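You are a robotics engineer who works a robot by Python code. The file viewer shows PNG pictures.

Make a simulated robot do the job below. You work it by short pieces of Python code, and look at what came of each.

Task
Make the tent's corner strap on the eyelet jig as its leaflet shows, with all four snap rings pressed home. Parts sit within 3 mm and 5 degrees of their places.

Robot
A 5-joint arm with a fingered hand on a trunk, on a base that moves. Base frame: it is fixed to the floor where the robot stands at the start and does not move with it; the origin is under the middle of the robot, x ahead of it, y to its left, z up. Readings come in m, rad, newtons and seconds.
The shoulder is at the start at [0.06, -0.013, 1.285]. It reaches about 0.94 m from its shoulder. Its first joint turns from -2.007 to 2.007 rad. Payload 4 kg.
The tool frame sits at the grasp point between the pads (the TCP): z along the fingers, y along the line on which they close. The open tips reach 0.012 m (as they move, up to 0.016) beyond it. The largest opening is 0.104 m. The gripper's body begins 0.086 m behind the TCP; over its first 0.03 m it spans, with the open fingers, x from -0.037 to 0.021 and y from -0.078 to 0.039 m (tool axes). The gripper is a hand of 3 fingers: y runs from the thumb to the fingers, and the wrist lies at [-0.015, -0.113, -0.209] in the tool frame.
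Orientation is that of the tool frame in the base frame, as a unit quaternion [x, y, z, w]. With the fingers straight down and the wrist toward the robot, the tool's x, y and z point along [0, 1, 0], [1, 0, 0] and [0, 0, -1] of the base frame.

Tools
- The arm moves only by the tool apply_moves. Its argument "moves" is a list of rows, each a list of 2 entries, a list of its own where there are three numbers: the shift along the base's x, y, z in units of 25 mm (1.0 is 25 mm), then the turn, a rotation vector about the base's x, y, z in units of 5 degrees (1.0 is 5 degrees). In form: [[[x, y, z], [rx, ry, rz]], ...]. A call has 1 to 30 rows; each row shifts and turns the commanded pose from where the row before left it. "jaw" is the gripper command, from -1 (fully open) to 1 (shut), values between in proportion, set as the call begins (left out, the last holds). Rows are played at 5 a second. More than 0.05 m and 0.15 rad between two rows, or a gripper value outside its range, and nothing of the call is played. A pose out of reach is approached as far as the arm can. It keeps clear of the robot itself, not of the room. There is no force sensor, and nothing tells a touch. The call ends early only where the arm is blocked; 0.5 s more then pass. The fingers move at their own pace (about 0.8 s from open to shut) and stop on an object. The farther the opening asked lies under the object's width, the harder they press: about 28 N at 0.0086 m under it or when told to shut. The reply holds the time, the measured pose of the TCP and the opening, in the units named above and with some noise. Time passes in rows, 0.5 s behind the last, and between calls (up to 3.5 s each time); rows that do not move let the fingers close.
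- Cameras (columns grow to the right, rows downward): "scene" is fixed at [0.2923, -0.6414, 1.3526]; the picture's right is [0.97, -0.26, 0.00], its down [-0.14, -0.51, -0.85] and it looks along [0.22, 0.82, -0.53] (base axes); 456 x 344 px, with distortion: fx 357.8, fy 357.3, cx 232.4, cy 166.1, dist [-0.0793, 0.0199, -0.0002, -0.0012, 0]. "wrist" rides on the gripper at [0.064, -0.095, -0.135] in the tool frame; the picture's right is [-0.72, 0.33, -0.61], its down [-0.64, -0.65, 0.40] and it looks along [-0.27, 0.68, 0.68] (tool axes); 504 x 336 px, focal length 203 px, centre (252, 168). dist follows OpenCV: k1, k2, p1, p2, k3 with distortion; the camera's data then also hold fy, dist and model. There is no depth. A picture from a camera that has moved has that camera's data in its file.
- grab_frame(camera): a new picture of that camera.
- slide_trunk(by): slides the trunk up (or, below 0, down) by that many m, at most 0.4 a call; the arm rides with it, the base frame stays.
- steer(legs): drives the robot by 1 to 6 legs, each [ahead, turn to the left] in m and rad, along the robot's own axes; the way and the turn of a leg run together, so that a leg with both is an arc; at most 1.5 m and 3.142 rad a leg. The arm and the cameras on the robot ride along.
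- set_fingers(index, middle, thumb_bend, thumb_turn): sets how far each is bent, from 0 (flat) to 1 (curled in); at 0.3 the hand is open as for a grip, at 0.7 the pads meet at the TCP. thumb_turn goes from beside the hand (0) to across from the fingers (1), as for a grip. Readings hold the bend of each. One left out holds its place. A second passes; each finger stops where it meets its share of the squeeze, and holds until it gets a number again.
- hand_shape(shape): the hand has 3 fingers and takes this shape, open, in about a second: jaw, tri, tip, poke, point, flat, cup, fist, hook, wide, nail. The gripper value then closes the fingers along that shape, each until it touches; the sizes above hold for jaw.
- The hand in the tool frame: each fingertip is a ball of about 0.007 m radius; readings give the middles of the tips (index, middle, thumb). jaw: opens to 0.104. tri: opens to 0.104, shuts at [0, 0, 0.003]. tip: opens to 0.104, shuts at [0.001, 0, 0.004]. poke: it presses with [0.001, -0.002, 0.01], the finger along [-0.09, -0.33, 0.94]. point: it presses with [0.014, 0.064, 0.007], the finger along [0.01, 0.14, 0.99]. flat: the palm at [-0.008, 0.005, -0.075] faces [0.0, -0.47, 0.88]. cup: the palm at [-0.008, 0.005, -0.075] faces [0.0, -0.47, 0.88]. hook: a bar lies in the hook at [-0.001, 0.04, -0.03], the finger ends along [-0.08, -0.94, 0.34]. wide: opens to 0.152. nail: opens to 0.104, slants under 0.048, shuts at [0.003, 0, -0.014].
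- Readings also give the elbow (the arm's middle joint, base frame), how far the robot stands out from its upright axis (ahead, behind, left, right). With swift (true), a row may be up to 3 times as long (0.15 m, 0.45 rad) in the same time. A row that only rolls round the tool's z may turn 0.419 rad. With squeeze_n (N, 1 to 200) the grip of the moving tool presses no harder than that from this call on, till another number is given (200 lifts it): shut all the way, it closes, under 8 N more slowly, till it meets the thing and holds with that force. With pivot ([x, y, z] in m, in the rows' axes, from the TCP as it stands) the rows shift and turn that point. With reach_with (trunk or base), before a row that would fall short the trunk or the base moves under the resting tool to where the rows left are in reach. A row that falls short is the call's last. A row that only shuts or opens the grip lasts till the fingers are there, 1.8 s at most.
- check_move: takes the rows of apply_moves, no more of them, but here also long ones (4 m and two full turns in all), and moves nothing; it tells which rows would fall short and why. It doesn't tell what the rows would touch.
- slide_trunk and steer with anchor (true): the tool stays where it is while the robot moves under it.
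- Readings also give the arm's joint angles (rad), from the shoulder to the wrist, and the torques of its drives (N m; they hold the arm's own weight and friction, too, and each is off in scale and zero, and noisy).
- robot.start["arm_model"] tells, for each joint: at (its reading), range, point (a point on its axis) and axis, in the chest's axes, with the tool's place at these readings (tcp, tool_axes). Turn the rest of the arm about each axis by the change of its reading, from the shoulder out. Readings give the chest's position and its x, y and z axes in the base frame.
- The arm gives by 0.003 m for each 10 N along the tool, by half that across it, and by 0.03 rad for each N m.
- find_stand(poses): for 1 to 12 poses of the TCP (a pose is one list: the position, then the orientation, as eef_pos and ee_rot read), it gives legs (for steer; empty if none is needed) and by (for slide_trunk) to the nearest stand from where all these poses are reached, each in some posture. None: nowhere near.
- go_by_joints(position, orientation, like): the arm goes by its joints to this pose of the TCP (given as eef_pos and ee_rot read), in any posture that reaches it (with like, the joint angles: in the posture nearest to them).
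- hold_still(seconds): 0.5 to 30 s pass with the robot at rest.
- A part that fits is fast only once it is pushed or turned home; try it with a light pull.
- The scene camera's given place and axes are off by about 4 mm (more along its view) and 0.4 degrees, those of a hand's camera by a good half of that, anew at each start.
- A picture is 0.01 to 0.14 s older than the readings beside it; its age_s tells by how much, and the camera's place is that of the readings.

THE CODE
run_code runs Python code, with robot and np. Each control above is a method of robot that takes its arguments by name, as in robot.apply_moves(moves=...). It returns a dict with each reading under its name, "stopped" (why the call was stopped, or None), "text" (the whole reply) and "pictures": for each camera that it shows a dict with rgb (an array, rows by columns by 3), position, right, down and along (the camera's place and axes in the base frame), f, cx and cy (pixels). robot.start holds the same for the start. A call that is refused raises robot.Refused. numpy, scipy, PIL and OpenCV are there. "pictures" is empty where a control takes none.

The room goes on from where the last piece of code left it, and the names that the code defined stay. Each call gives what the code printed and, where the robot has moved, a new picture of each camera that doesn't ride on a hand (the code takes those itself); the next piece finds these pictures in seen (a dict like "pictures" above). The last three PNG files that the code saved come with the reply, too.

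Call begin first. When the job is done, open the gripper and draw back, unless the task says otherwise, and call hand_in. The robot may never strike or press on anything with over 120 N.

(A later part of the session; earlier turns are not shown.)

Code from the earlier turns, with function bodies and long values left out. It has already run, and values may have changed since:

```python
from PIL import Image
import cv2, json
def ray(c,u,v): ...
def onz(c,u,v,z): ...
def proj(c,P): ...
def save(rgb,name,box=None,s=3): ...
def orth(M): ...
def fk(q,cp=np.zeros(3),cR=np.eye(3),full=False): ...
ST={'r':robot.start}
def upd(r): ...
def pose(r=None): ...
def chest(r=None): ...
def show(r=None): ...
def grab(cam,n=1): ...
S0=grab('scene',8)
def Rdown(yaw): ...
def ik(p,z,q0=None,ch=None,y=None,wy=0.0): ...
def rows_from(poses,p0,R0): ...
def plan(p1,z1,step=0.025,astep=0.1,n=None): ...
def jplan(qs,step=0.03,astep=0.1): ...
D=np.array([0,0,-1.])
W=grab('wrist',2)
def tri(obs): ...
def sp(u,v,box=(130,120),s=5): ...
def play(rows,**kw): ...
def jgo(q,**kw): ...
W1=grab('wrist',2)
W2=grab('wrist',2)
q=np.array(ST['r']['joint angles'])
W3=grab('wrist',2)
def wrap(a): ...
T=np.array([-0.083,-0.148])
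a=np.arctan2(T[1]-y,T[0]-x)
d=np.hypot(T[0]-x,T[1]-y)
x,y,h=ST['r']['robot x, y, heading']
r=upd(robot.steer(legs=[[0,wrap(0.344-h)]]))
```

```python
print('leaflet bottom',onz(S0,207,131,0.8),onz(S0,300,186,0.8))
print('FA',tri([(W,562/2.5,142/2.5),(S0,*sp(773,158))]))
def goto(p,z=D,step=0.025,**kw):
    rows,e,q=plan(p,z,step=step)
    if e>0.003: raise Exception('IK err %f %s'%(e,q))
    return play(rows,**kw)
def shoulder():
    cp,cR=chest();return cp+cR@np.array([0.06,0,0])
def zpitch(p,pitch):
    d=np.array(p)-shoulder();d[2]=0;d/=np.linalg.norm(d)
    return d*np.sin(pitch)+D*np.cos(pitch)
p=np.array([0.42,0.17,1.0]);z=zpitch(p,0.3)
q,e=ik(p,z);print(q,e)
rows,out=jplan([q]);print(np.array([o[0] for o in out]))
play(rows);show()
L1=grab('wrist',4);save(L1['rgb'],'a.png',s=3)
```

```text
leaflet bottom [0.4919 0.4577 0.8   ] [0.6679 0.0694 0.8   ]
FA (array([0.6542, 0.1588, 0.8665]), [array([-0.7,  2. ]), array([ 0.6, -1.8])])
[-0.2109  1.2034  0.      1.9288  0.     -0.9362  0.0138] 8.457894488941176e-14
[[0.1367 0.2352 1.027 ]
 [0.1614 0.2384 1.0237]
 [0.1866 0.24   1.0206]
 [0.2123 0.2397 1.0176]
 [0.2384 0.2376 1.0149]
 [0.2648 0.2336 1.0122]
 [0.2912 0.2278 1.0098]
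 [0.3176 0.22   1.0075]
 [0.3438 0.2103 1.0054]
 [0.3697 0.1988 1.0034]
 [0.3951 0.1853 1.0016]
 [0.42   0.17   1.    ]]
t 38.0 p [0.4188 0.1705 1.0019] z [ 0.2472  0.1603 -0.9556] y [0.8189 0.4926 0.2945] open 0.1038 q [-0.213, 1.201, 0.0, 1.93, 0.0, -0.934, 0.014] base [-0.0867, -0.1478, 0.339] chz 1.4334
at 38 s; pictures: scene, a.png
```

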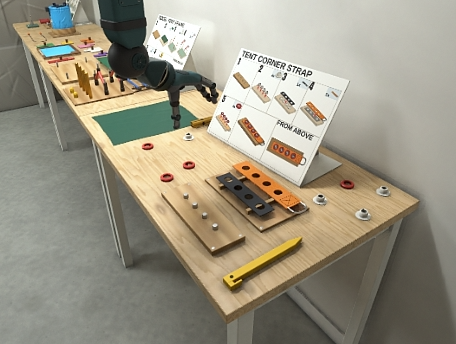

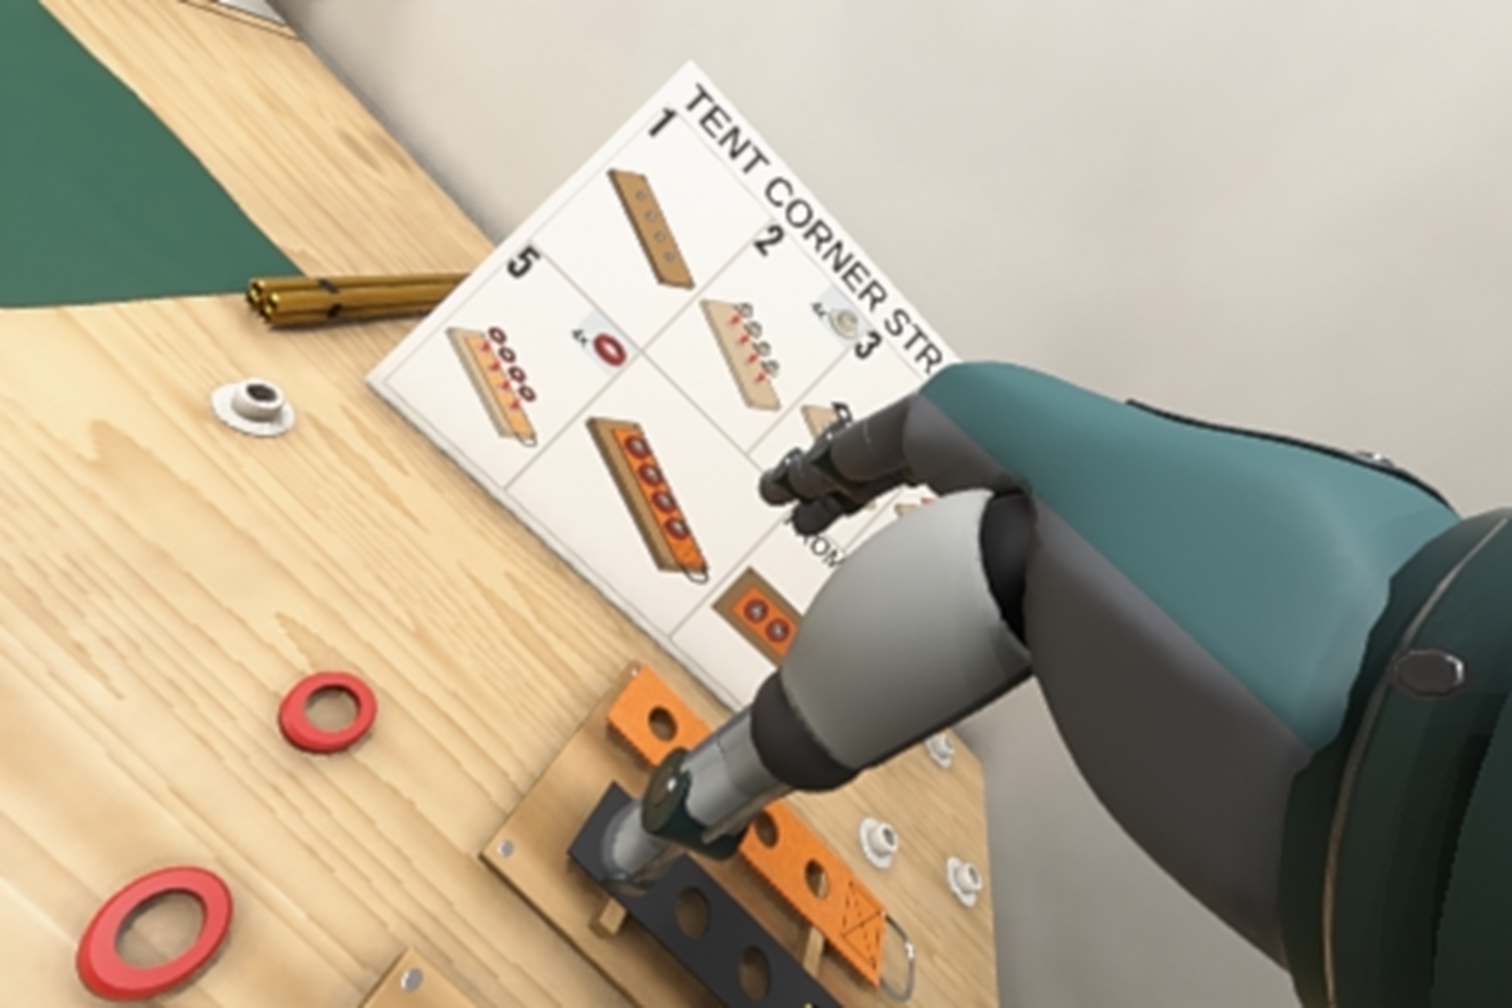

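```python
p=np.array([0.54,0.0,0.97]);goto(p,zpitch(p,0.3));show()
L2=grab('wrist',4);save(L2['rgb'],'a.png',s=3)
TL,_=tri([(L1,692/3,60/3),(S0,242,48)]);BL,_=tri([(L1,367/3,378/3),(S0,207,131)]);BR=onz(S0,300,185.5,0.803)
print(TL,BL,BR)
def rect(c,O,ex,ey,w,h,res):
    xs,ys=np.meshgrid(np.arange(int(w/res))*res,np.arange(int(h/res))*res)
    P=O+xs[...,None]*ex+ys[...,None]*ey
    uv=proj(c,P.reshape(-1,3)).reshape(xs.shape+(2,)).astype(np.float32)
    return cv2.remap(c['rgb'],uv[...,0],uv[...,1],cv2.INTER_CUBIC)
ex=(BR-BL)/np.linalg.norm(BR-BL);ey=BL-TL;ey-=ex*(ey@ex);ey/=np.linalg.norm(ey)
Image.fromarray(rect(L1,TL-0.01*ex-0.01*ey,ex,ey,0.45,0.33,0.0003)).save('b.png')
Image.fromarray(rect(L2,TL-0.01*ex-0.01*ey,ex,ey,0.45,0.33,0.0003)).save('c.png')
```

```text
t 40.3 p [ 0.5404 -0.      0.9682] z [ 0.2862  0.065  -0.956 ] y [0.9411 0.1683 0.2932] open 0.1038 q [0.148, 1.319, 0.0, 1.703, 0.0, -0.827, 0.017] base [-0.0867, -0.1478, 0.339] chz 1.4334
[0.626  0.4985 1.0667] [0.4897 0.4356 0.8138] [0.6668 0.0677 0.803 ]
at 40 s; pictures: scene, a.png, b.png, c.png
```

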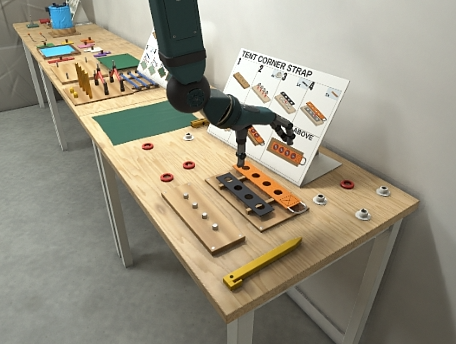

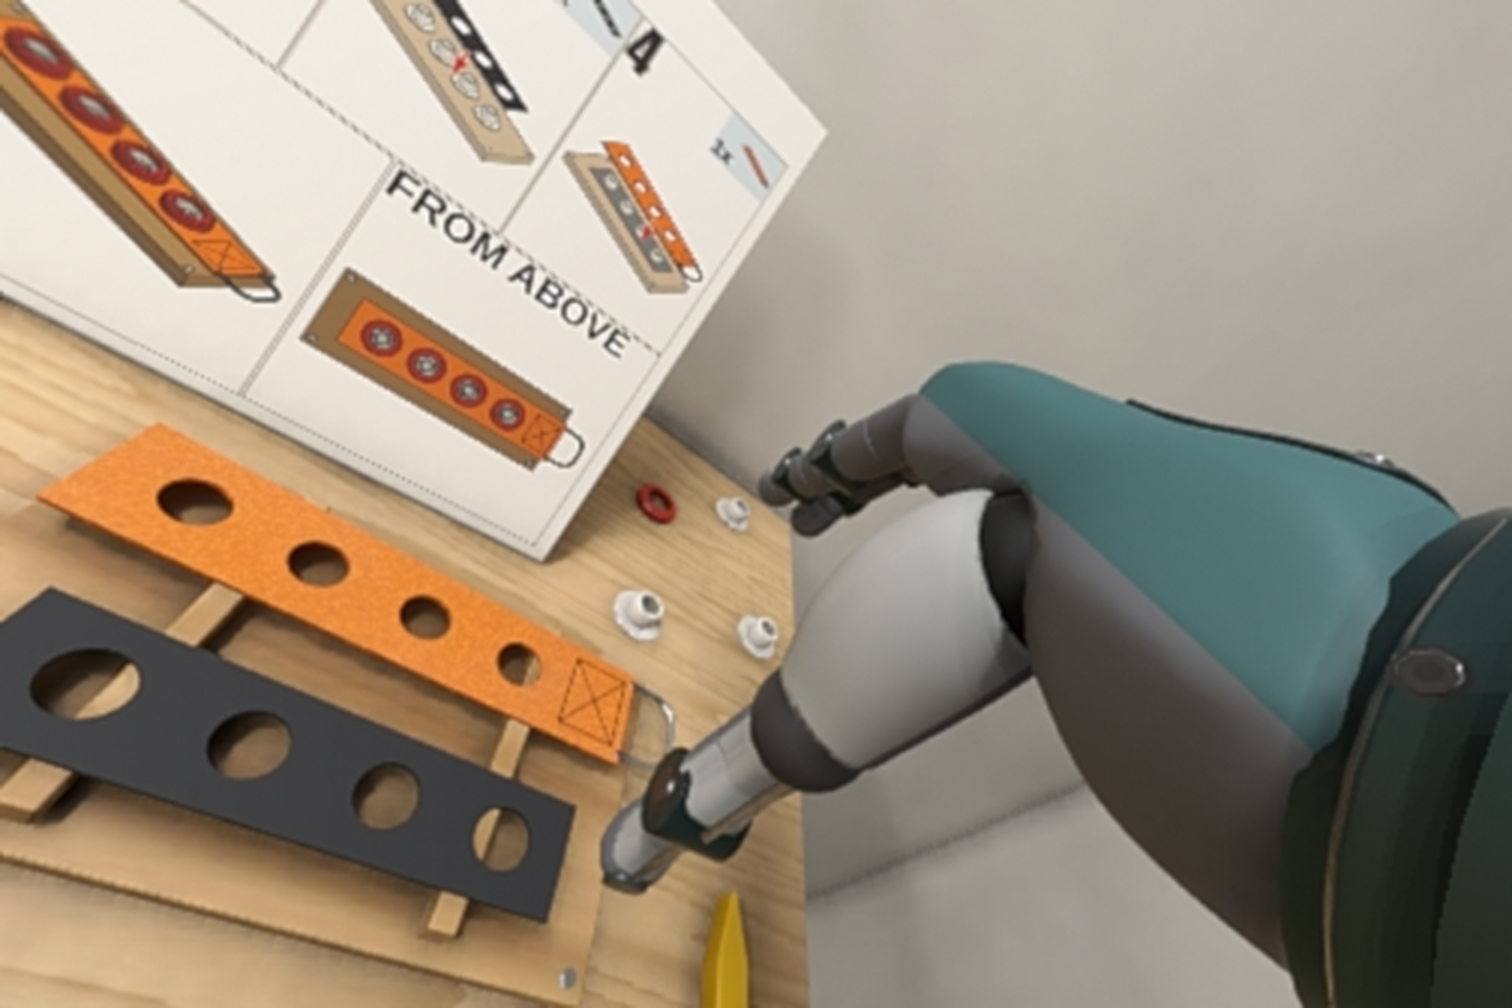

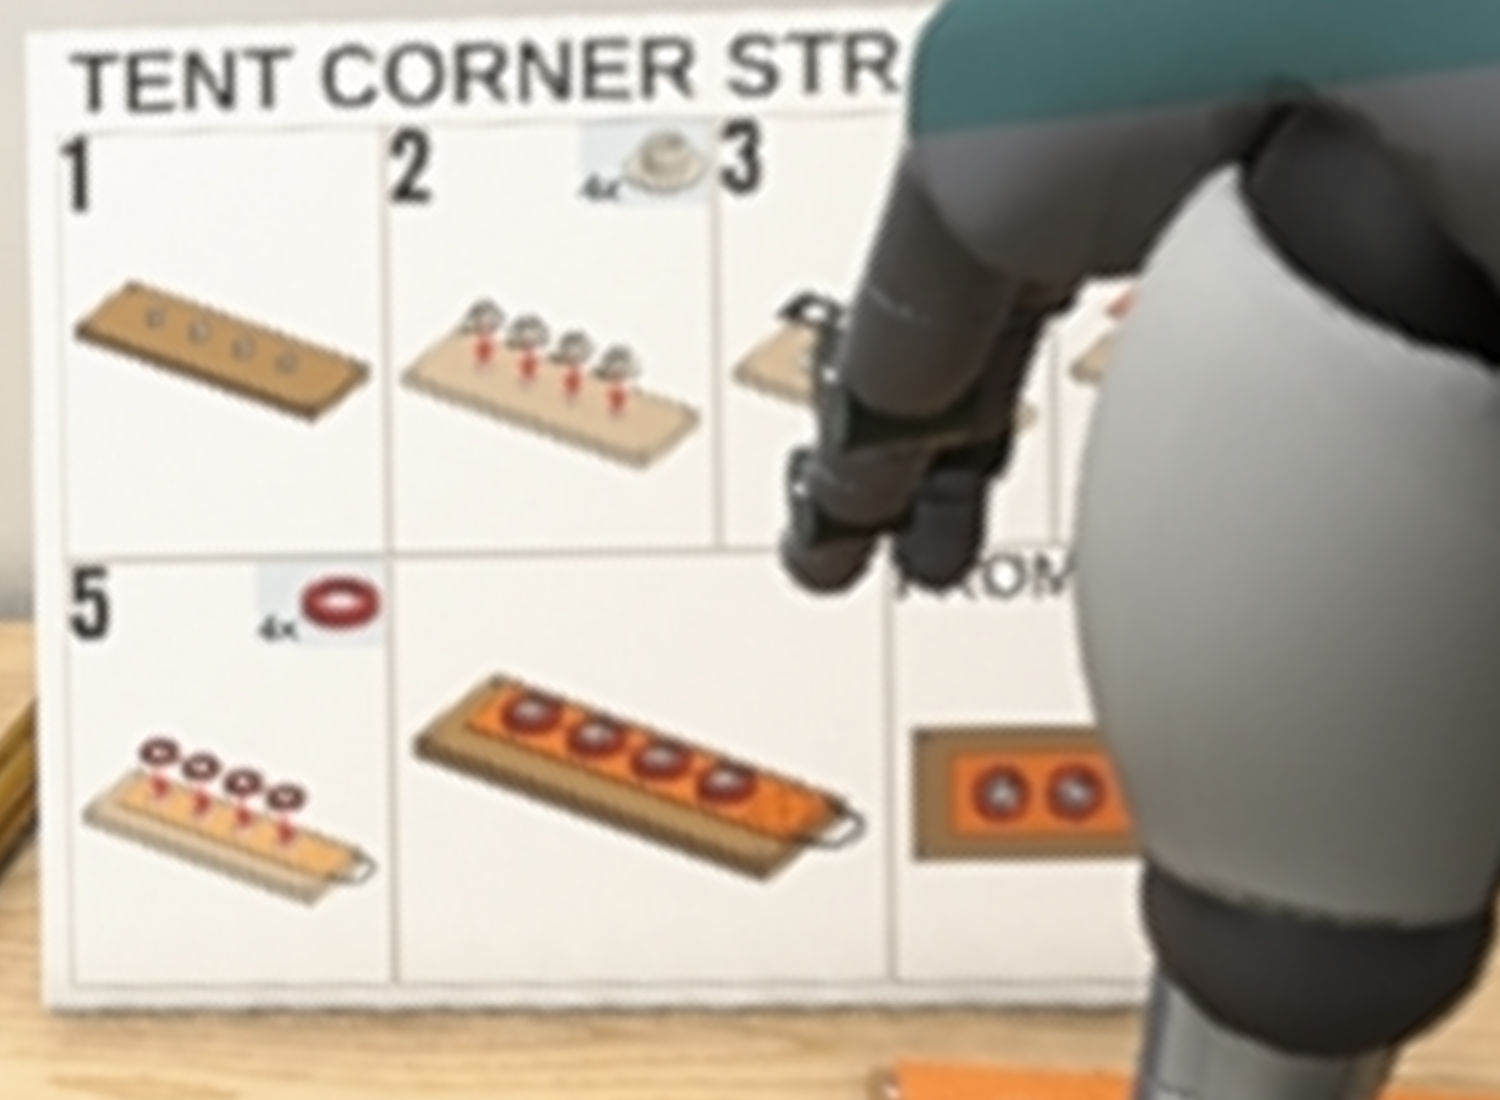

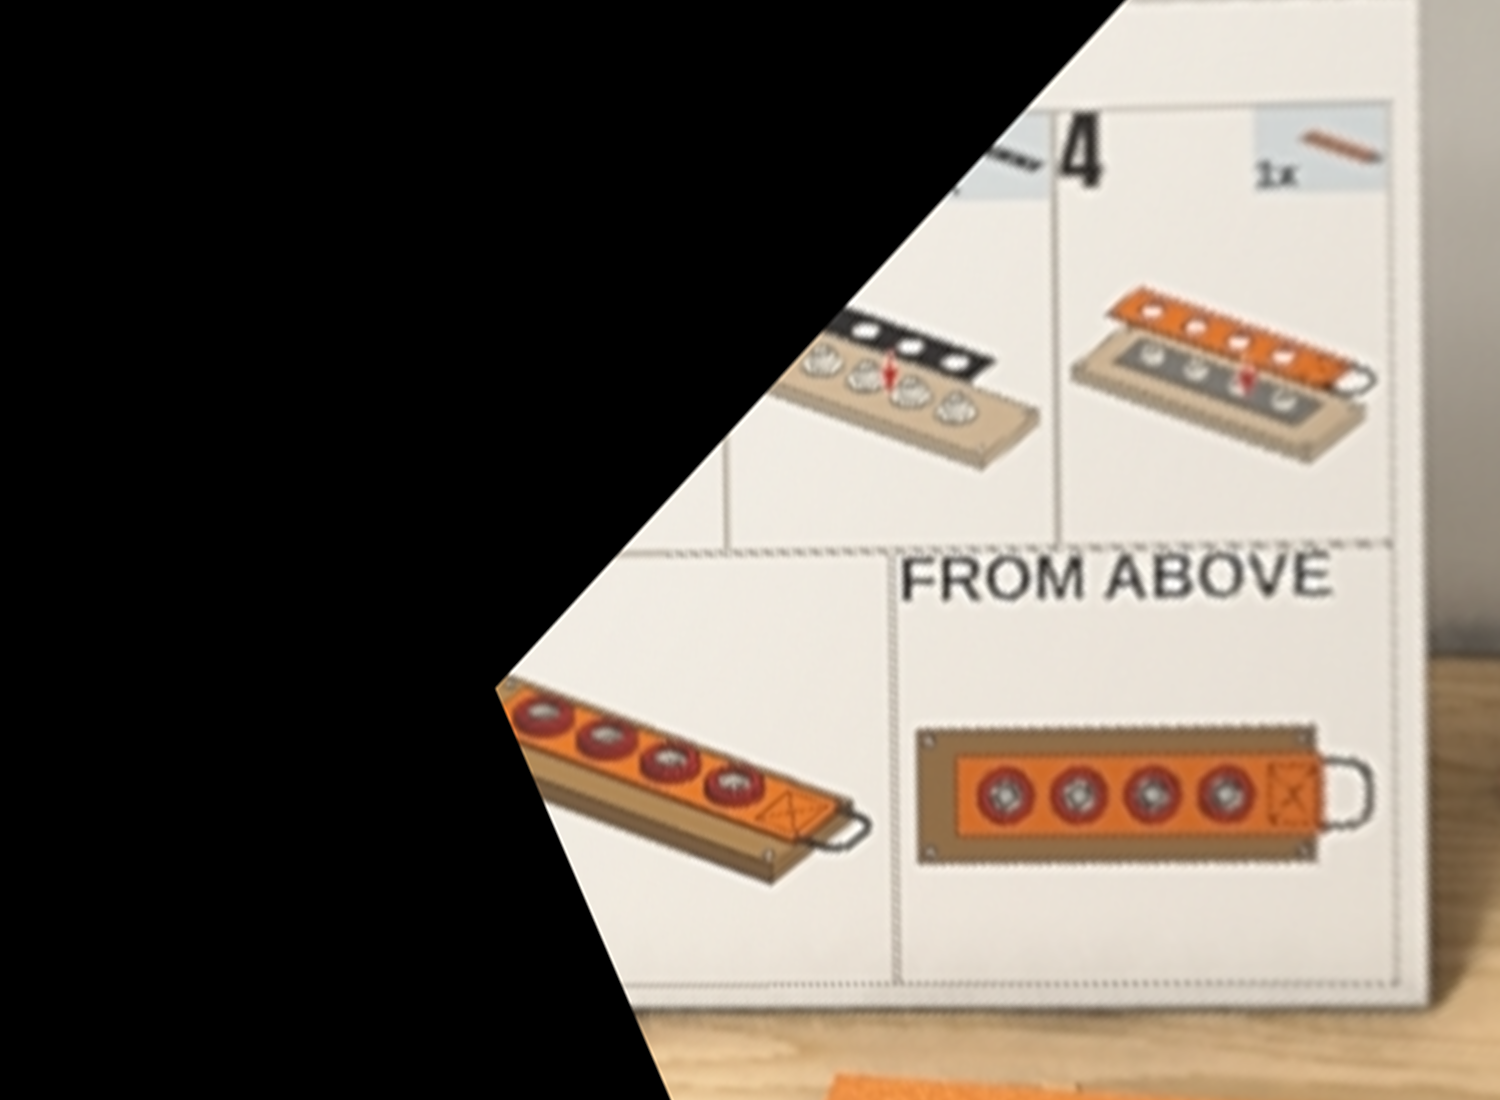

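```python
for i in range(4):
    c=robot.grab_frame(camera='wrist')['pictures']['wrist'];print(c['position'],c['along'],c['right'],c['age_s'])
for i in range(5):
    r=upd(robot.hold_still(seconds=0.5));p,R=pose();pf,Rf=fk(r['joint angles'],*chest())
    c=robot.grab_frame(camera='wrist')['pictures']['wrist']
    print(r['eef_pos'],r['ee_rot'],pf-p,R.T@(c['position']-p),R.T@c['along'],R.T@c['right'])
goto([0.40,0.02,0.93]);show()
r=upd(robot.hand_shape(shape='nail'));print(r['text'])
c=grab('wrist',3);save(c['rgb'],'a.png',s=3)
```

```text
[0.3996 0.0371 1.0715] [ 0.8852 -0.106  -0.4531] [ 0.2611 -0.6928  0.6722] 0.109
[0.3996 0.0371 1.0715] [ 0.8852 -0.106  -0.4531] [ 0.2611 -0.6928  0.6722] 0.109
[0.3996 0.0371 1.0715] [ 0.8852 -0.106  -0.4531] [ 0.2611 -0.6928  0.6722] 0.109
[0.3996 0.0371 1.0715] [ 0.8852 -0.106  -0.4531] [ 0.2611 -0.6928  0.6722] 0.109
[0.5391, 0.0, 0.9671] [0.634, 0.759, 0.118, 0.09] [ 0.0018 -0.0007  0.001 ] [ 0.0635 -0.0955 -0.1364] [-0.2696  0.6853  0.6764] [-0.7182  0.3247 -0.6153]
[0.5394, 0.0002, 0.967] [0.634, 0.759, 0.118, 0.09] [ 0.0012 -0.0009  0.0007] [ 0.0635 -0.0955 -0.1363] [-0.2694  0.6855  0.6765] [-0.7183  0.3249 -0.6153]
[0.5394, 0.0002, 0.9669] [0.634, 0.759, 0.118, 0.09] [ 0.0012 -0.0009  0.0008] [ 0.0634 -0.0955 -0.1364] [-0.2694  0.6854  0.6765] [-0.7183  0.3249 -0.6153]
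[0.5394, 0.0002, 0.9669] [0.634, 0.759, 0.118, 0.09] [ 0.0012 -0.0009  0.0008] [ 0.0634 -0.0955 -0.1364] [-0.2694  0.6854  0.6765] [-0.7183  0.3249 -0.6153]
[0.5394, 0.0002, 0.9669] [0.634, 0.759, 0.118, 0.09] [ 0.0012 -0.001   0.0008] [ 0.0634 -0.0955 -0.1364] [-0.2694  0.6854  0.6765] [-0.7183  0.3249 -0.6153]
t 44.5 p [0.4    0.0187 0.9335] z [ 0.0088 -0.0015 -1.    ] y [0.9555 0.2949 0.008 ] open 0.1038 q [0.049, 1.269, 0.0, 1.955, 0.0, -0.737, -0.007] base [-0.0867, -0.1478, 0.339] chz 1.4334
clock: 45.4
eef_pos: [0.4005, 0.0187, 0.9335]
ee_rot: [0.595, 0.804, 0.001, 0.004]
opening: 0.098
shape: nail
bend: [0.31, 0.9, 0.3, 0.97]
fingertips: [[-0.0002, 0.0576, 0.002], [-0.0088, -0.0029, -0.0427], [0.0, -0.0583, 0.0014]]
joint angles: [0.049, 1.269, 0.0, 1.955, 0.0, -0.733, -0.007]
joint torques: [-0.07, -17.47, -0.24, -0.78, -0.02, -0.62, 0.06]
elbow: [0.2836, -0.03, 1.4982]
trunk travel left (down, up): [-0.947, 0.043]
robot x, y, heading: [-0.0867, -0.1478, 0.339]
stands out: [0.586, 0.286, 0.326, 0.326]
chest position: [-0.0893, -0.1472, 1.4334]
chest axes: [[0.9426, 0.334, 0.0], [-0.334, 0.9426, -0.0001], [0.0, 0.0001, 1.0]]
at 45 s; pictures: scene, a.png
```

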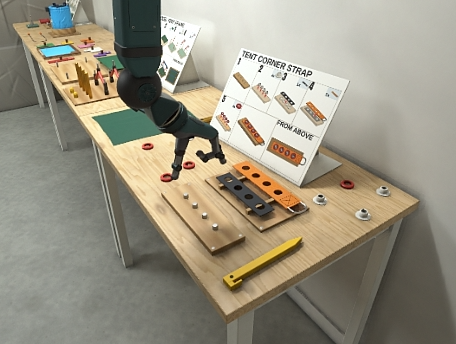

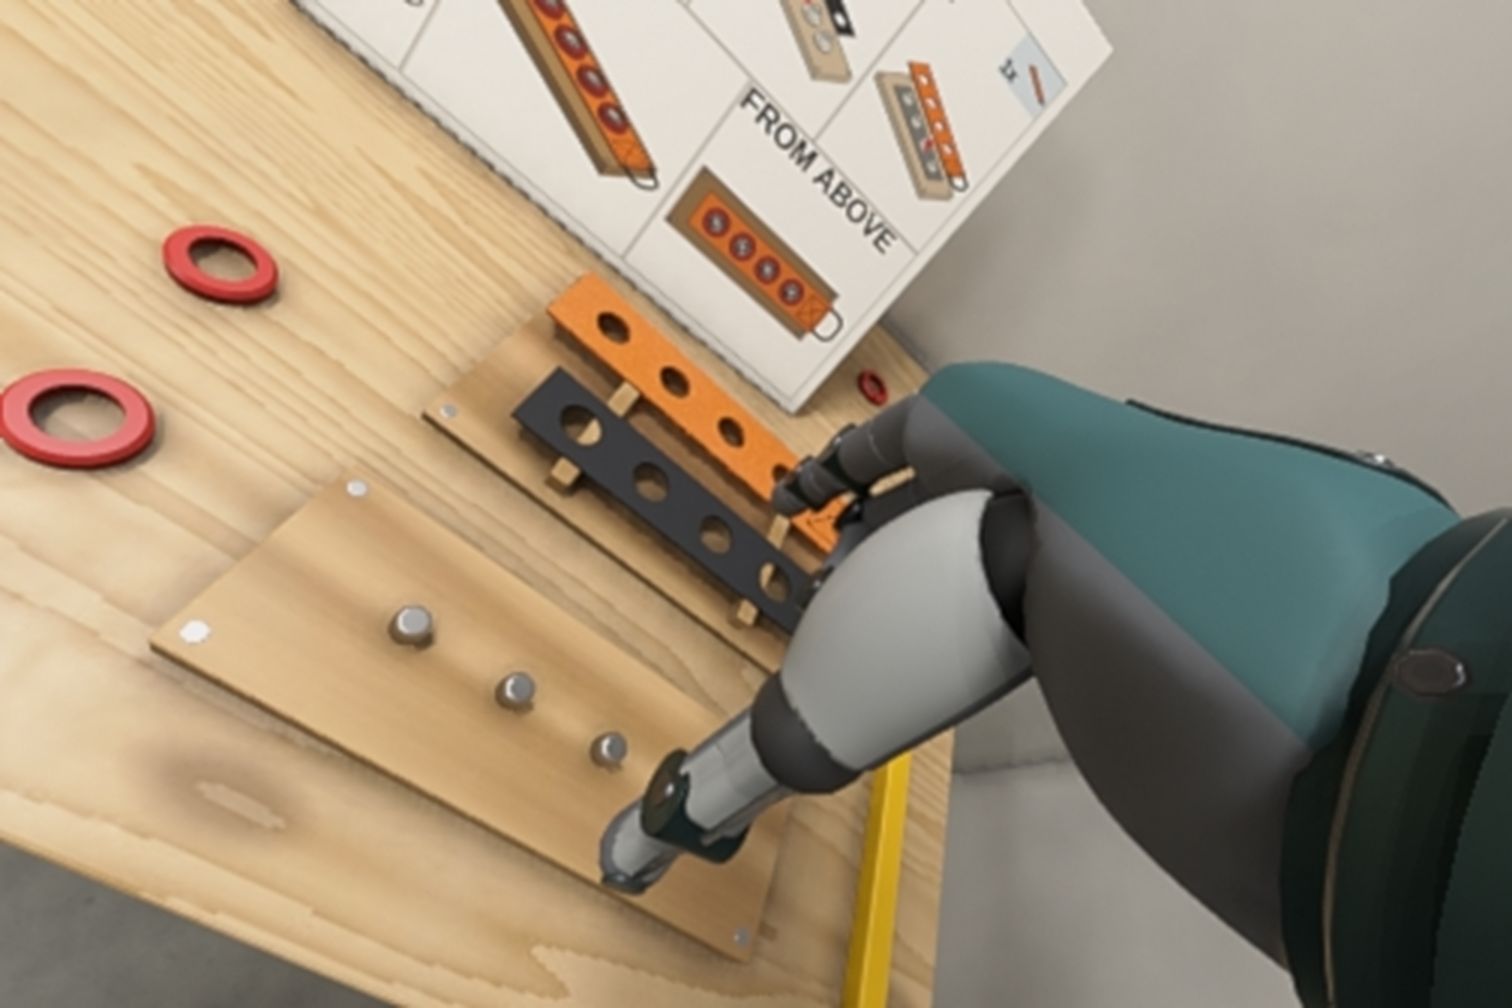

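```python
Z0=[[0,0,0],[0,0,0]]
def jaw(j,n=3,**kw):
    return upd(robot.apply_moves(moves=[Z0]*n,jaw=float(j),**kw))
ims=[]
for sh in('nail','tip','jaw'):
    upd(robot.hand_shape(shape=sh))
    for j in(-0.2,0.0,0.1,0.2,0.4,0.6,0.8,1.0):
        r=jaw(j);print(sh,j,r['opening'],r['bend'],r['fingertips'])
        if j in(0.0,0.2,0.6,1.0): ims.append(grab('wrist')['rgb'][130:300,190:350])
M=np.vstack([np.hstack(ims[i*4:i*4+4]) for i in range(3)]);save(M,'a.png',s=2.4)
```

```text
nail -0.2 0.0624 [0.49, 0.93, 0.38, 1.0] [[0.0, 0.0385, -0.0034], [-0.0084, -0.0041, -0.0469], [0.0001, -0.0389, -0.003]]
nail 0.0 0.0521 [0.57, 0.93, 0.38, 1.0] [[-0.0005, 0.0318, -0.0108], [-0.0084, -0.0041, -0.0469], [0.0008, -0.0326, -0.0131]]
nail 0.1 0.0467 [0.61, 0.93, 0.39, 1.0] [[0.001, 0.0304, -0.0136], [-0.0084, -0.0041, -0.0469], [0.0011, -0.0311, -0.0146]]
nail 0.2 0.0429 [0.63, 0.93, 0.42, 1.0] [[0.0004, 0.0287, -0.0129], [-0.0084, -0.0041, -0.0469], [0.0021, -0.029, -0.0151]]
nail 0.4 0.0315 [0.7, 0.93, 0.5, 1.0] [[0.0023, 0.0227, -0.0139], [-0.0084, -0.0041, -0.0469], [0.0018, -0.0233, -0.0149]]
nail 0.6 0.0208 [0.72, 0.93, 0.5, 1.0] [[0.0019, 0.0176, -0.0137], [-0.0084, -0.0041, -0.0469], [0.0022, -0.0184, -0.0149]]
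nail 0.8 0.0114 [0.74, 0.93, 0.5, 1.0] [[0.0043, 0.0134, -0.0144], [-0.009, -0.0043, -0.0482], [0.0031, -0.0127, -0.015]]
nail 1.0 0.0 [0.77, 0.98, 0.99, 1.0] [[0.0039, 0.0039, -0.0147], [-0.009, -0.0045, -0.0554], [0.0029, -0.006, -0.016]]
tip -0.2 0.0618 [0.46, 0.93, 0.46, 1.0] [[0.0001, 0.0379, 0.0041], [-0.0084, -0.0038, -0.0472], [0.0002, -0.0394, 0.0026]]
tip 0.0 0.0511 [0.5, 0.93, 0.51, 1.0] [[0.0001, 0.0324, 0.0044], [-0.0084, -0.0038, -0.0472], [-0.0002, -0.0337, 0.0026]]
tip 0.1 0.0466 [0.52, 0.93, 0.53, 1.0] [[0.0, 0.0301, 0.0036], [-0.0084, -0.0038, -0.0472], [0.0004, -0.0307, 0.0036]]
tip 0.2 0.0394 [0.53, 0.93, 0.56, 1.0] [[0.0007, 0.028, 0.0035], [-0.0084, -0.0038, -0.0472], [0.0003, -0.03, 0.0025]]
tip 0.4 0.027 [0.59, 0.93, 0.6, 1.0] [[0.0007, 0.0209, 0.0043], [-0.0084, -0.0038, -0.0472], [0.0003, -0.0214, 0.0029]]
tip 0.6 0.0183 [0.63, 0.93, 0.63, 1.0] [[0.0001, 0.0157, 0.0038], [-0.0091, -0.0037, -0.0483], [0.0002, -0.017, 0.0028]]
tip 0.8 0.0092 [0.65, 0.93, 0.66, 1.0] [[0.0015, 0.0117, 0.0036], [-0.0091, -0.0037, -0.0483], [-0.0005, -0.0129, 0.0025]]
tip 1.0 0.0001 [0.7, 0.97, 0.7, 1.0] [[0.0022, 0.0028, 0.0041], [-0.0088, -0.004, -0.0535], [-0.005, -0.0023, 0.0017]]
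jaw -0.2 0.0638 [0.46, 0.46, 0.45, 0.99] [[0.0068, 0.0379, 0.004], [-0.0104, 0.0377, 0.0037], [-0.0001, -0.039, 0.0032]]
jaw 0.0 0.0512 [0.5, 0.5, 0.52, 1.0] [[0.0055, 0.0324, 0.0034], [-0.0115, 0.0328, 0.0035], [0.0004, -0.0334, 0.0025]]
jaw 0.1 0.046 [0.52, 0.52, 0.53, 1.0] [[0.0057, 0.0298, 0.0043], [-0.0107, 0.0295, 0.0039], [0.0004, -0.0304, 0.0032]]
jaw 0.2 0.042 [0.54, 0.54, 0.54, 1.0] [[0.0061, 0.0282, 0.0051], [-0.0106, 0.0279, 0.0039], [-0.0004, -0.0277, 0.0028]]
jaw 0.4 0.033 [0.58, 0.58, 0.57, 1.0] [[0.0065, 0.0227, 0.0043], [-0.0109, 0.0227, 0.0037], [-0.0001, -0.0222, 0.0031]]
jaw 0.6 0.02 [0.62, 0.62, 0.62, 1.0] [[0.006, 0.0173, 0.0042], [-0.011, 0.0164, 0.0042], [0.0014, -0.0178, 0.0025]]
jaw 0.8 0.0111 [0.68, 0.68, 0.66, 1.0] [[0.0056, 0.0099, 0.0034], [-0.011, 0.0106, 0.0027], [0.0006, -0.0103, 0.0017]]
jaw 1.0 0.0 [0.71, 0.71, 0.7, 1.0] [[0.0067, 0.0024, 0.0046], [-0.0102, 0.0036, 0.0032], [-0.0013, 0.0006, 0.002]]
at 80 s; pictures: scene, a.png
```

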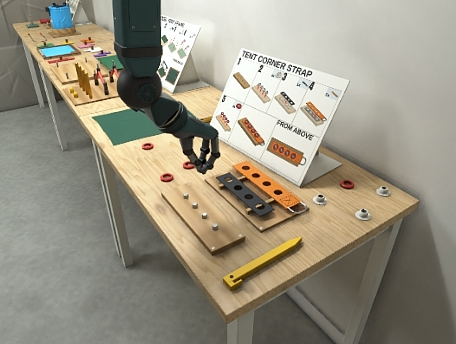

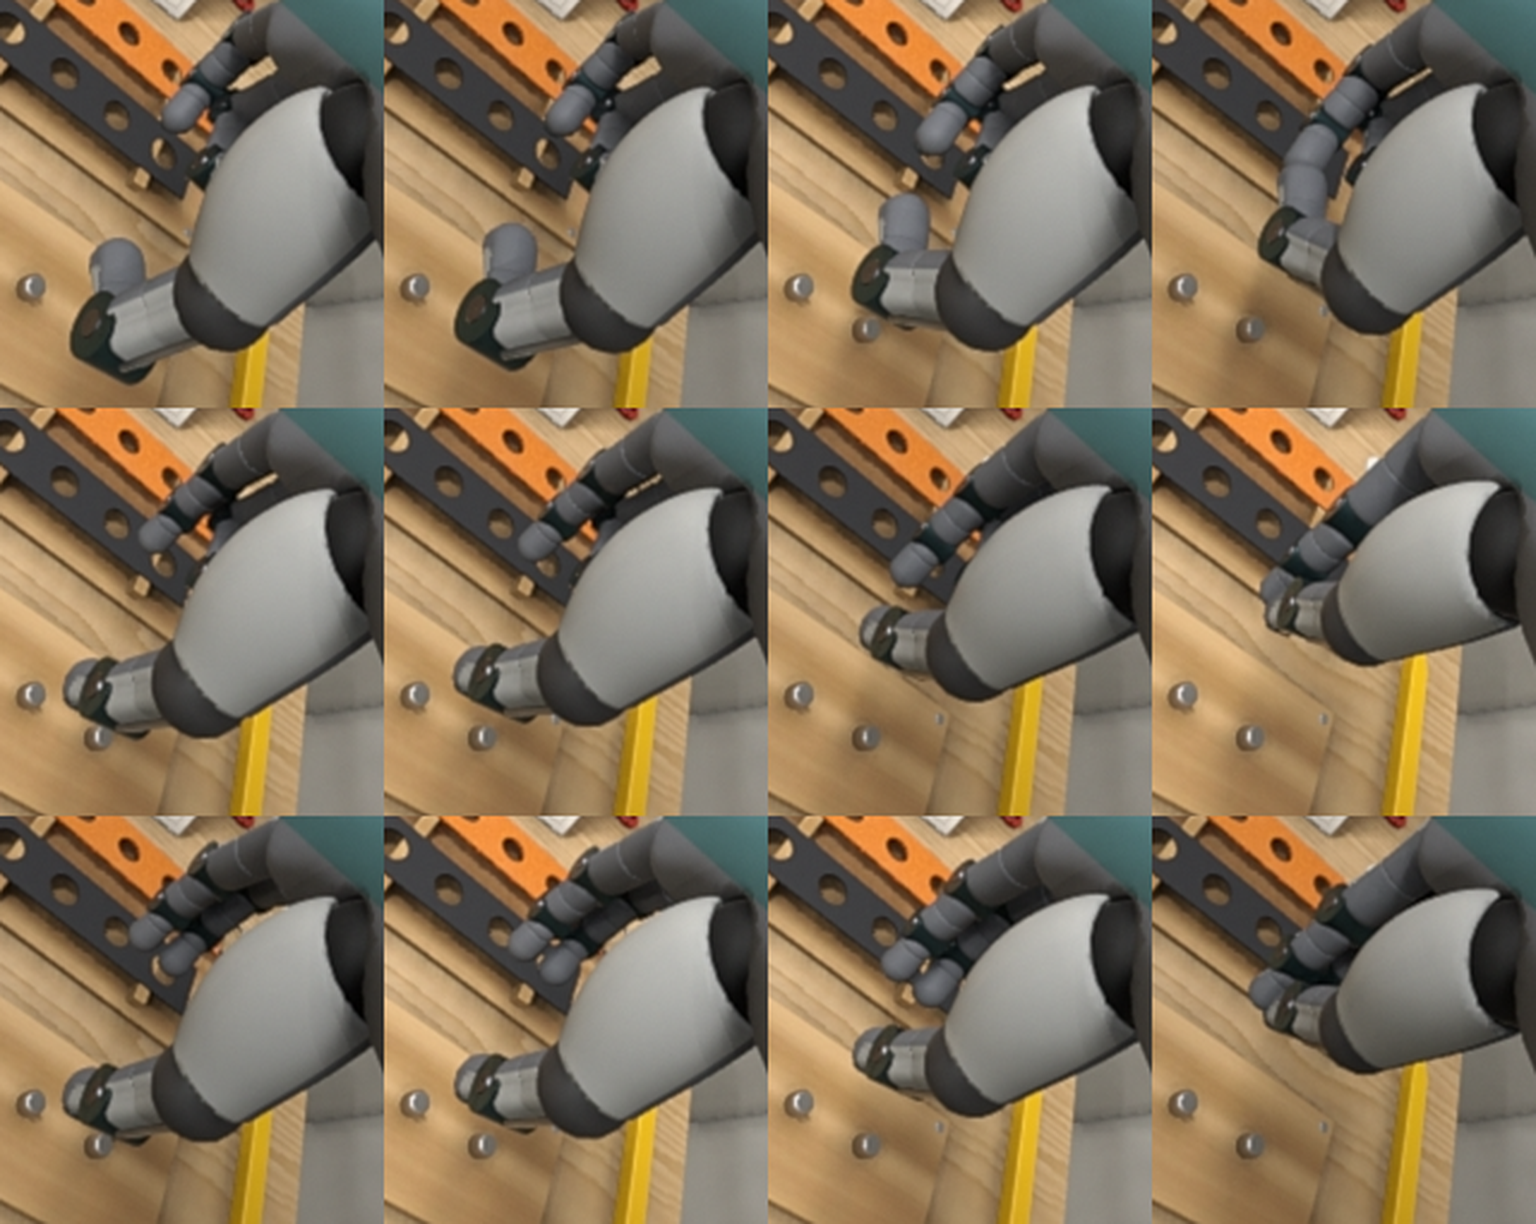

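```python
upd(robot.hand_shape(shape='nail'));jaw(0.2)
CAL=[]
def snap(n=3,settle=True):
    if settle: upd(robot.hold_still(seconds=0.5))
    c=grab('wrist',n);c['r']={k:v for k,v in ST['r'].items() if k not in('pictures','text')};return c
def zdir(p,pitch=0,lean=0):
    d=np.array(p)-shoulder();d[2]=0;d/=np.linalg.norm(d);l=np.array([-d[1],d[0],0])
    z=D+np.tan(pitch)*d+np.tan(lean)*l;return z/np.linalg.norm(z)
poses=[([0.40,0.02,0.93],0,0),([0.39,0.02,0.87],0,0),([0.41,-0.05,0.87],0,0),([0.36,0.09,0.87],0,0),([0.33,0.0,0.88],0,0),([0.36,-0.08,0.93],0,0),
([0.44,-0.06,0.9],-0.3,0),([0.42,0.02,0.9],-0.3,0.2),([0.42,0.02,0.9],-0.2,-0.3),([0.38,-0.02,0.89],0.25,0),([0.40,-0.02,0.89],0,0.3),([0.40,0.02,0.89],0,-0.35),
([0.50,0.04,0.89],0,0),([0.53,-0.03,0.89],0,0),([0.55,0.02,0.92],-0.25,0),([0.47,0.11,0.89],0,0),([0.38,0.17,0.88],0,0),([0.33,0.19,0.86],0,0),([0.45,0.0,1.0],-0.2,0)]
for p,pi,le in poses:
    z=zdir(p,pi,le);goto(p,z);c=snap();CAL.append(c);pm,R=pose();print(np.round((pm-p)*1000,1),np.round(R[:,2]-z,3),ST['r']['joint angles'],ST['r']['chest position'])
M=np.vstack([np.hstack([CAL[min(i*4+j,len(CAL)-1)]['rgb'] for j in range(4)]) for i in range(5)]);save(M,'a.png',s=0.9)
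```

```text
[ 0.3  0.8 -1.5] [ 0.    -0.003  0.   ] [0.045, 1.279, 0.0, 1.943, 0.0, -0.724, -0.002] [-0.0893, -0.1472, 1.4334]
[-0.7 -1.4 -1.2] [-0.001 -0.002  0.   ] [0.042, 1.456, 0.0, 1.812, 0.0, -0.77, 0.002] [-0.0893, -0.1472, 1.4334]
[0.8 0.1 0.5] [-0.002  0.001  0.   ] [0.202, 1.454, 0.0, 1.805, 0.0, -0.763, 0.002] [-0.0893, -0.1472, 1.4334]
[-1.2 -0.2 -0.5] [-0.001  0.003  0.   ] [-0.133, 1.459, 0.0, 1.808, 0.0, -0.771, 0.003] [-0.0893, -0.1473, 1.4334]
[2.7 0.3 1.4] [ 0.003 -0.002  0.   ] [0.045, 1.443, 0.0, 1.993, 0.0, -0.942, -0.005] [-0.0893, -0.1473, 1.4334]
[-0.7 -2.8  1.8] [-0.003 -0.003  0.   ] [0.265, 1.288, 0.0, 2.112, 0.0, -0.902, -0.003] [-0.0893, -0.1471, 1.4334]
[-1.   0.5 -2.6] [ 0.001  0.001 -0.   ] [0.229, 1.339, 0.0, 1.646, 0.0, -0.188, -0.012] [-0.0893, -0.1473, 1.4334]
[ 1.   0.5 -0.4] [ 0.001 -0.002 -0.   ] [0.077, 1.337, 0.0, 1.642, 0.0, -0.155, 0.291] [-0.0893, -0.1472, 1.4334]
Traceback (most recent call last):
  File "code17", line 14, in <module>
    z=zdir(p,pi,le);goto(p,z);c=snap();CAL.append(c);pm,R=pose();print(np.round((pm-p)*1000,1),np.round(R[:,2]-z,3),ST['r']['joint angles'],ST['r']['chest position'])
                    ~~~~^^^^^
  File "code13", line 7, in goto
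    return play(rows,**kw)
  File "code9", line 6, in play
    r=upd(robot.apply_moves(moves=rows[i:i+30],**kw))
          ~~~~~~~~~~~~~~~~~^^^^^^^^^^^^^^^^^^^^^^^^^
Refused: row 1 steps farther than a row can; nothing moved
at 98 s; pictures: scene
```

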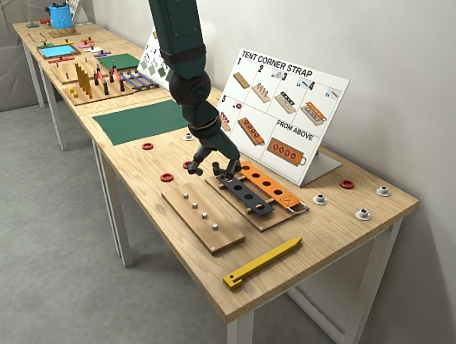

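```python
def goto(p,z=D,step=0.025,**kw):
    rows,e,q=plan(p,z,step=step,astep=0.05)
    if e>0.003: raise Exception('IK err %f %s'%(e,q))
    return play(rows,**kw)
for p,pi,le in poses[8:]:
    z=zdir(p,pi,le);goto(p,z);c=snap();CAL.append(c);pm,R=pose();print(np.round((pm-p)*1000,1),np.round(R[:,2]-z,3),ST['r']['joint angles'],ST['r']['chest position'])
M=np.vstack([np.hstack([CAL[min(i*4+j,len(CAL)-1)]['rgb'] for j in range(4)]) for i in range(5)]);save(M,'a.png',s=0.9)
```

```text
[ 1.2 -0.1  1.5] [-0.003 -0.002  0.001] [0.017, 1.328, 0.0, 1.669, 0.0, -0.232, -0.497] [-0.0893, -0.1472, 1.4334]
[-0.8  0.3  0.8] [-0.001  0.003 -0.   ] [0.12, 1.52, 0.0, 1.939, 0.0, -1.213, 0.014] [-0.0893, -0.1473, 1.4334]
[ 0.5  2.4 -1.2] [0.01  0.004 0.001] [0.162, 1.395, 0.0, 1.859, 0.0, -0.682, 0.515] [-0.0893, -0.1472, 1.4334]
[-0.9  0.2  1.2] [-0.005  0.002 -0.001] [-0.003, 1.363, 0.0, 1.806, 0.0, -0.576, -0.6] [-0.0893, -0.1472, 1.4334]
[ 1.9  1.6 -1. ] [-0.006 -0.001  0.   ] [0.059, 1.449, 0.0, 1.494, 0.0, -0.44, -0.002] [-0.0893, -0.1472, 1.4334]
[-0.7  0.9 -0.7] [ 0.002 -0.001  0.   ] [0.195, 1.457, 0.0, 1.456, 0.0, -0.417, -0.002] [-0.0893, -0.1472, 1.4334]
[ 0.6 -1.2  0.7] [-0.005  0.002  0.001] [0.122, 1.428, 0.0, 1.215, 0.0, 0.106, -0.01] [-0.0893, -0.1473, 1.4334]
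[-0.1 -3.1 -0.6] [ 0.007 -0.004  0.   ] [-0.068, 1.44, 0.0, 1.525, 0.0, -0.475, -0.005] [-0.0892, -0.1473, 1.4334]
[-1.1  1.   1.7] [0.    0.004 0.   ] [-0.255, 1.433, 0.0, 1.665, 0.0, -0.6, 0.003] [-0.0892, -0.1472, 1.4334]
[-1.2  3.  -4. ] [0.001 0.002 0.   ] [-0.351, 1.497, 0.0, 1.669, 0.0, -0.67, 0.003] [-0.0893, -0.1472, 1.4334]
[ 0.2 -1.4  4.6] [-0.002  0.001  0.   ] [0.115, 1.054, 0.0, 1.859, 0.0, -0.215, -0.01] [-0.0893, -0.1473, 1.4334]
at 126 s; pictures: scene, a.png
```

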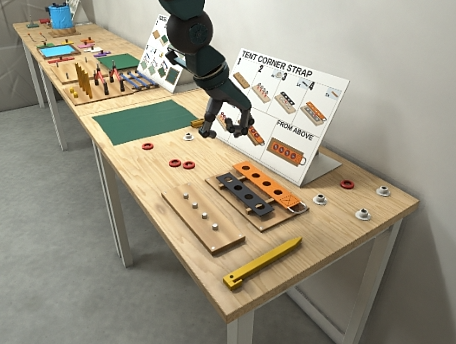

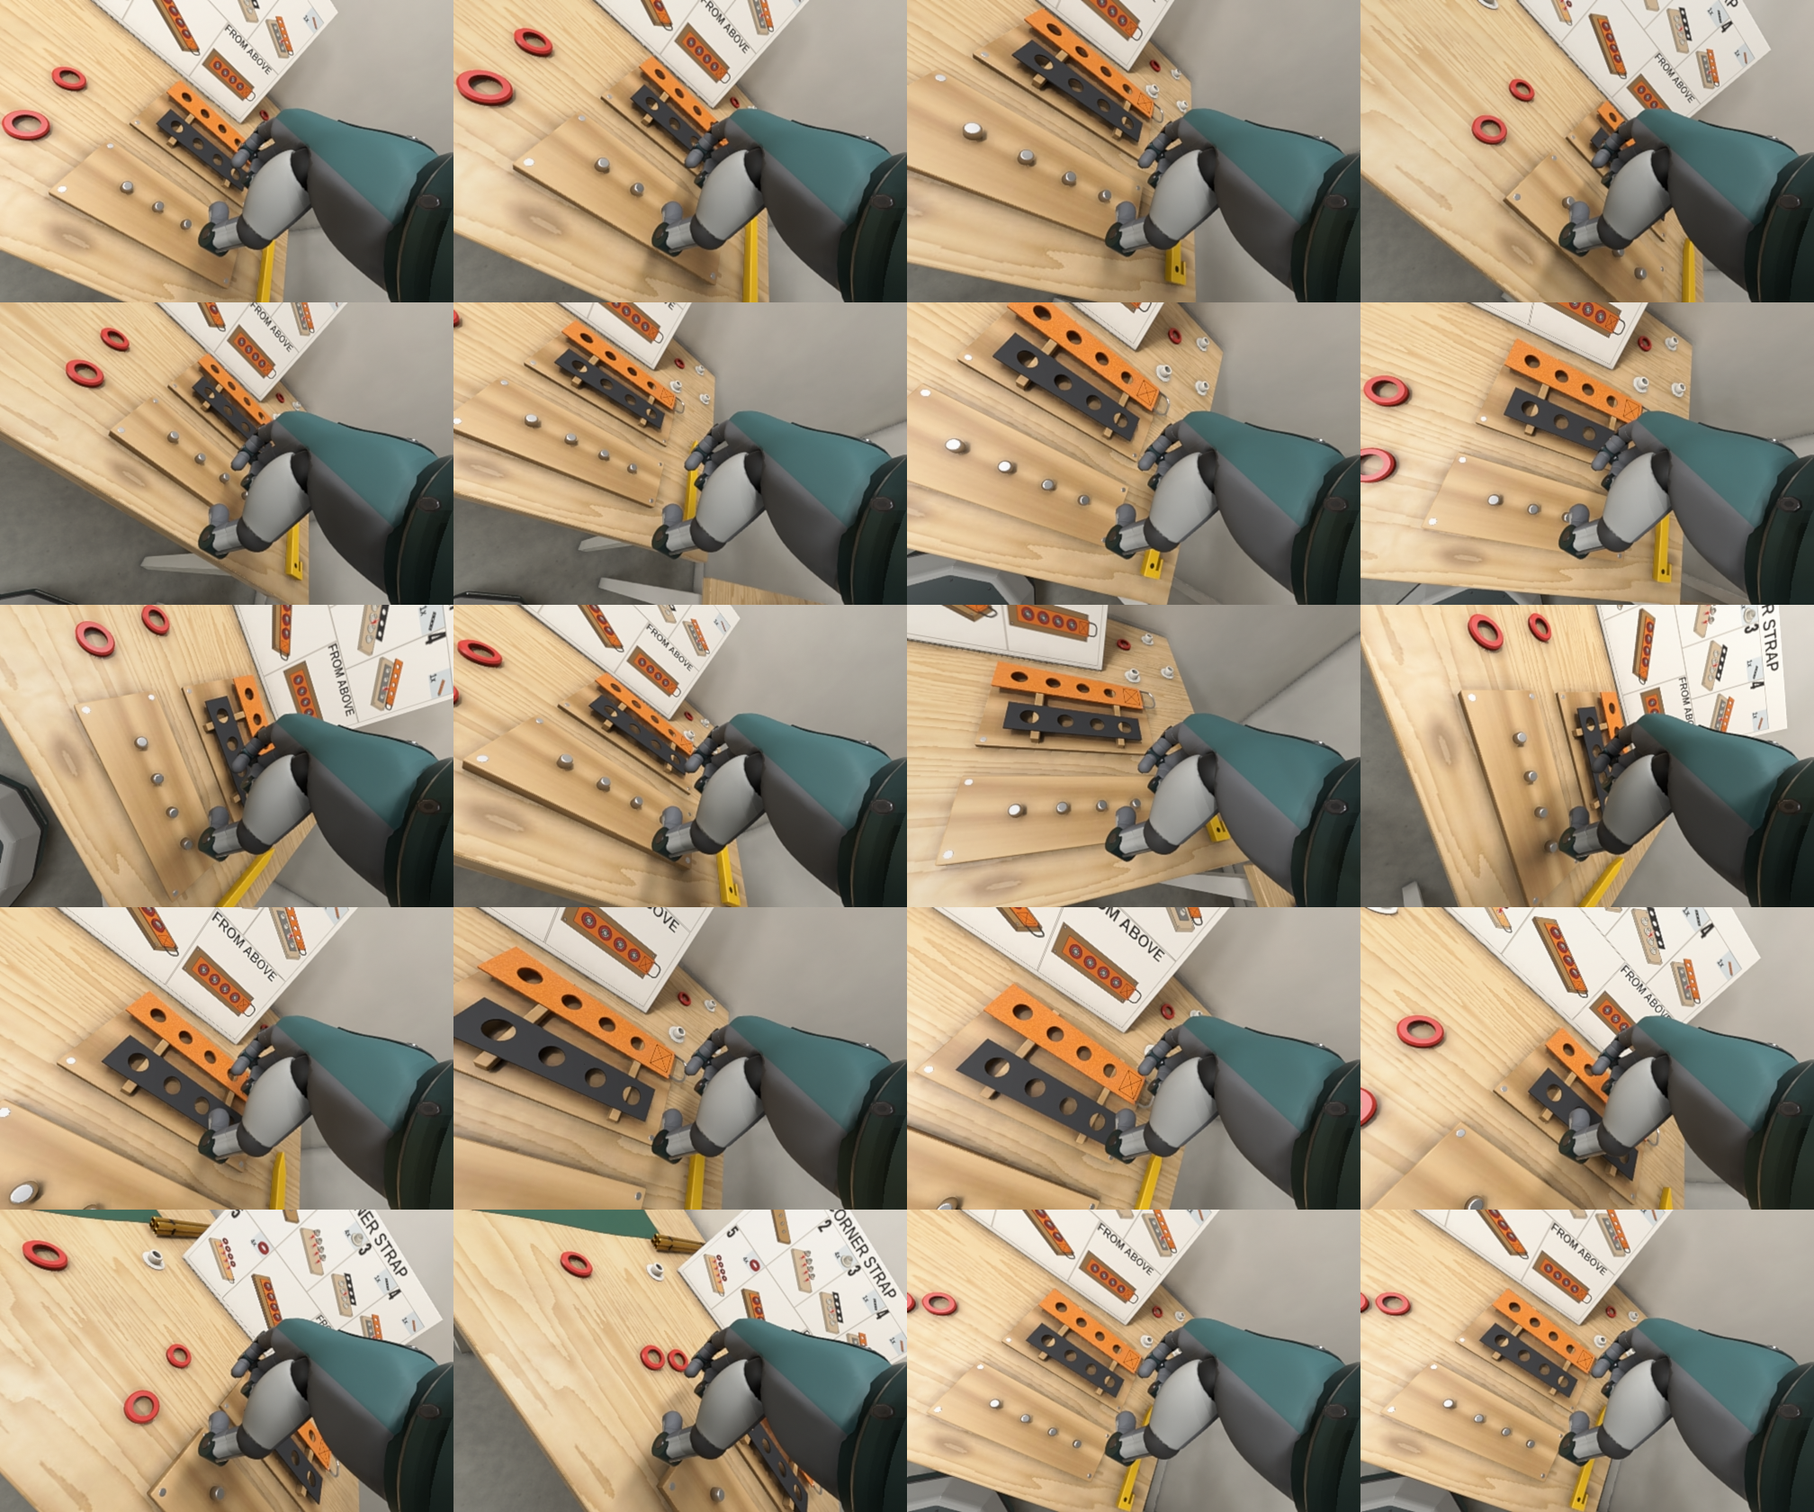

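```python
def redblobs(c):
    a=c['rgb'].astype(int);m=((a[...,0]>100)&(a[...,0]>a[...,1]*1.9)&(a[...,1]<a[...,2]*1.35+6)).astype(np.uint8)
    n,l,st,ce=cv2.connectedComponentsWithStats(m);return [(ce[i],st[i,4]) for i in range(1,n) if st[i,4]>25]
for i in (0,3,15,16,17,18):
    c=CAL[i];print(i,c['r']['clock'],c['r']['eef_pos'],c['r']['joint torques'],[np.round(onz(c,*b[0],0.806)[:2],3) for b in redblobs(c)])
S1=grab('scene',6)
print([np.round(onz(S0,*b[0],0.806)[:2],3) for b in redblobs(S0)]);print([np.round(onz(S1,*b[0],0.806)[:2],3) for b in redblobs(S1)])
save(np.hstack([CAL[16]['rgb'],CAL[17]['rgb']]),'a.png',s=1.9)
save(S1['rgb'],'b.png',(130,120,420,330),5)
```

```text
0 84.2 [0.4003, 0.0208, 0.9285] [-0.1, -17.85, -0.2, -0.74, -0.02, -0.65, 0.07] [array([0.717, 0.398]), array([0.401, 0.245]), array([0.793, 0.044]), array([0.334, 0.192]), array([0.34 , 0.205])]
3 89.9 [0.3588, 0.0898, 0.8695] [-0.02, -17.34, -0.28, -0.34, 0.0, -0.68, 0.09] [array([0.402, 0.244]), array([0.334, 0.194])]
15 119.1 [0.4699, 0.1069, 0.8894] [-0.08, -20.03, -0.27, -2.76, -0.01, -0.58, 0.09] [array([0.729, 0.43 ]), array([0.721, 0.388]), array([0.713, 0.35 ]), array([0.704, 0.315]), array([0.746, 0.213]), array([0.402, 0.244]), array([0.348, 0.188])]
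16 121.0 [0.3789, 0.171, 0.8817] [-0.03, -18.92, -0.26, -1.81, -0.03, -0.62, 0.07] [array([0.294, 0.39 ]), array([0.929, 0.607]), array([0.402, 0.246]), array([0.334, 0.196])]
17 122.5 [0.3288, 0.193, 0.856] [0.04, -18.54, -0.26, -1.12, -0.02, -0.64, 0.08] [array([0.293, 0.391]), array([1.095, 0.659]), array([0.359, 0.254]), array([0.401, 0.246])]
18 125.5 [0.4502, -0.0014, 1.0046] [-0.13, -18.0, -0.26, -2.81, 0.0, -0.5, 0.04] [array([0.663, 0.372]), array([0.662, 0.313]), array([0.378, 0.261]), array([0.403, 0.246]), array([0.795, 0.037])]
[array([-0.157,  1.568]), array([0.393, 0.242]), array([0.326, 0.193]), array([0.79 , 0.035])]
[array([0.355, 0.264]), array([0.395, 0.242]), array([0.79 , 0.035])]
at 126 s; pictures: a.png, b.png
```

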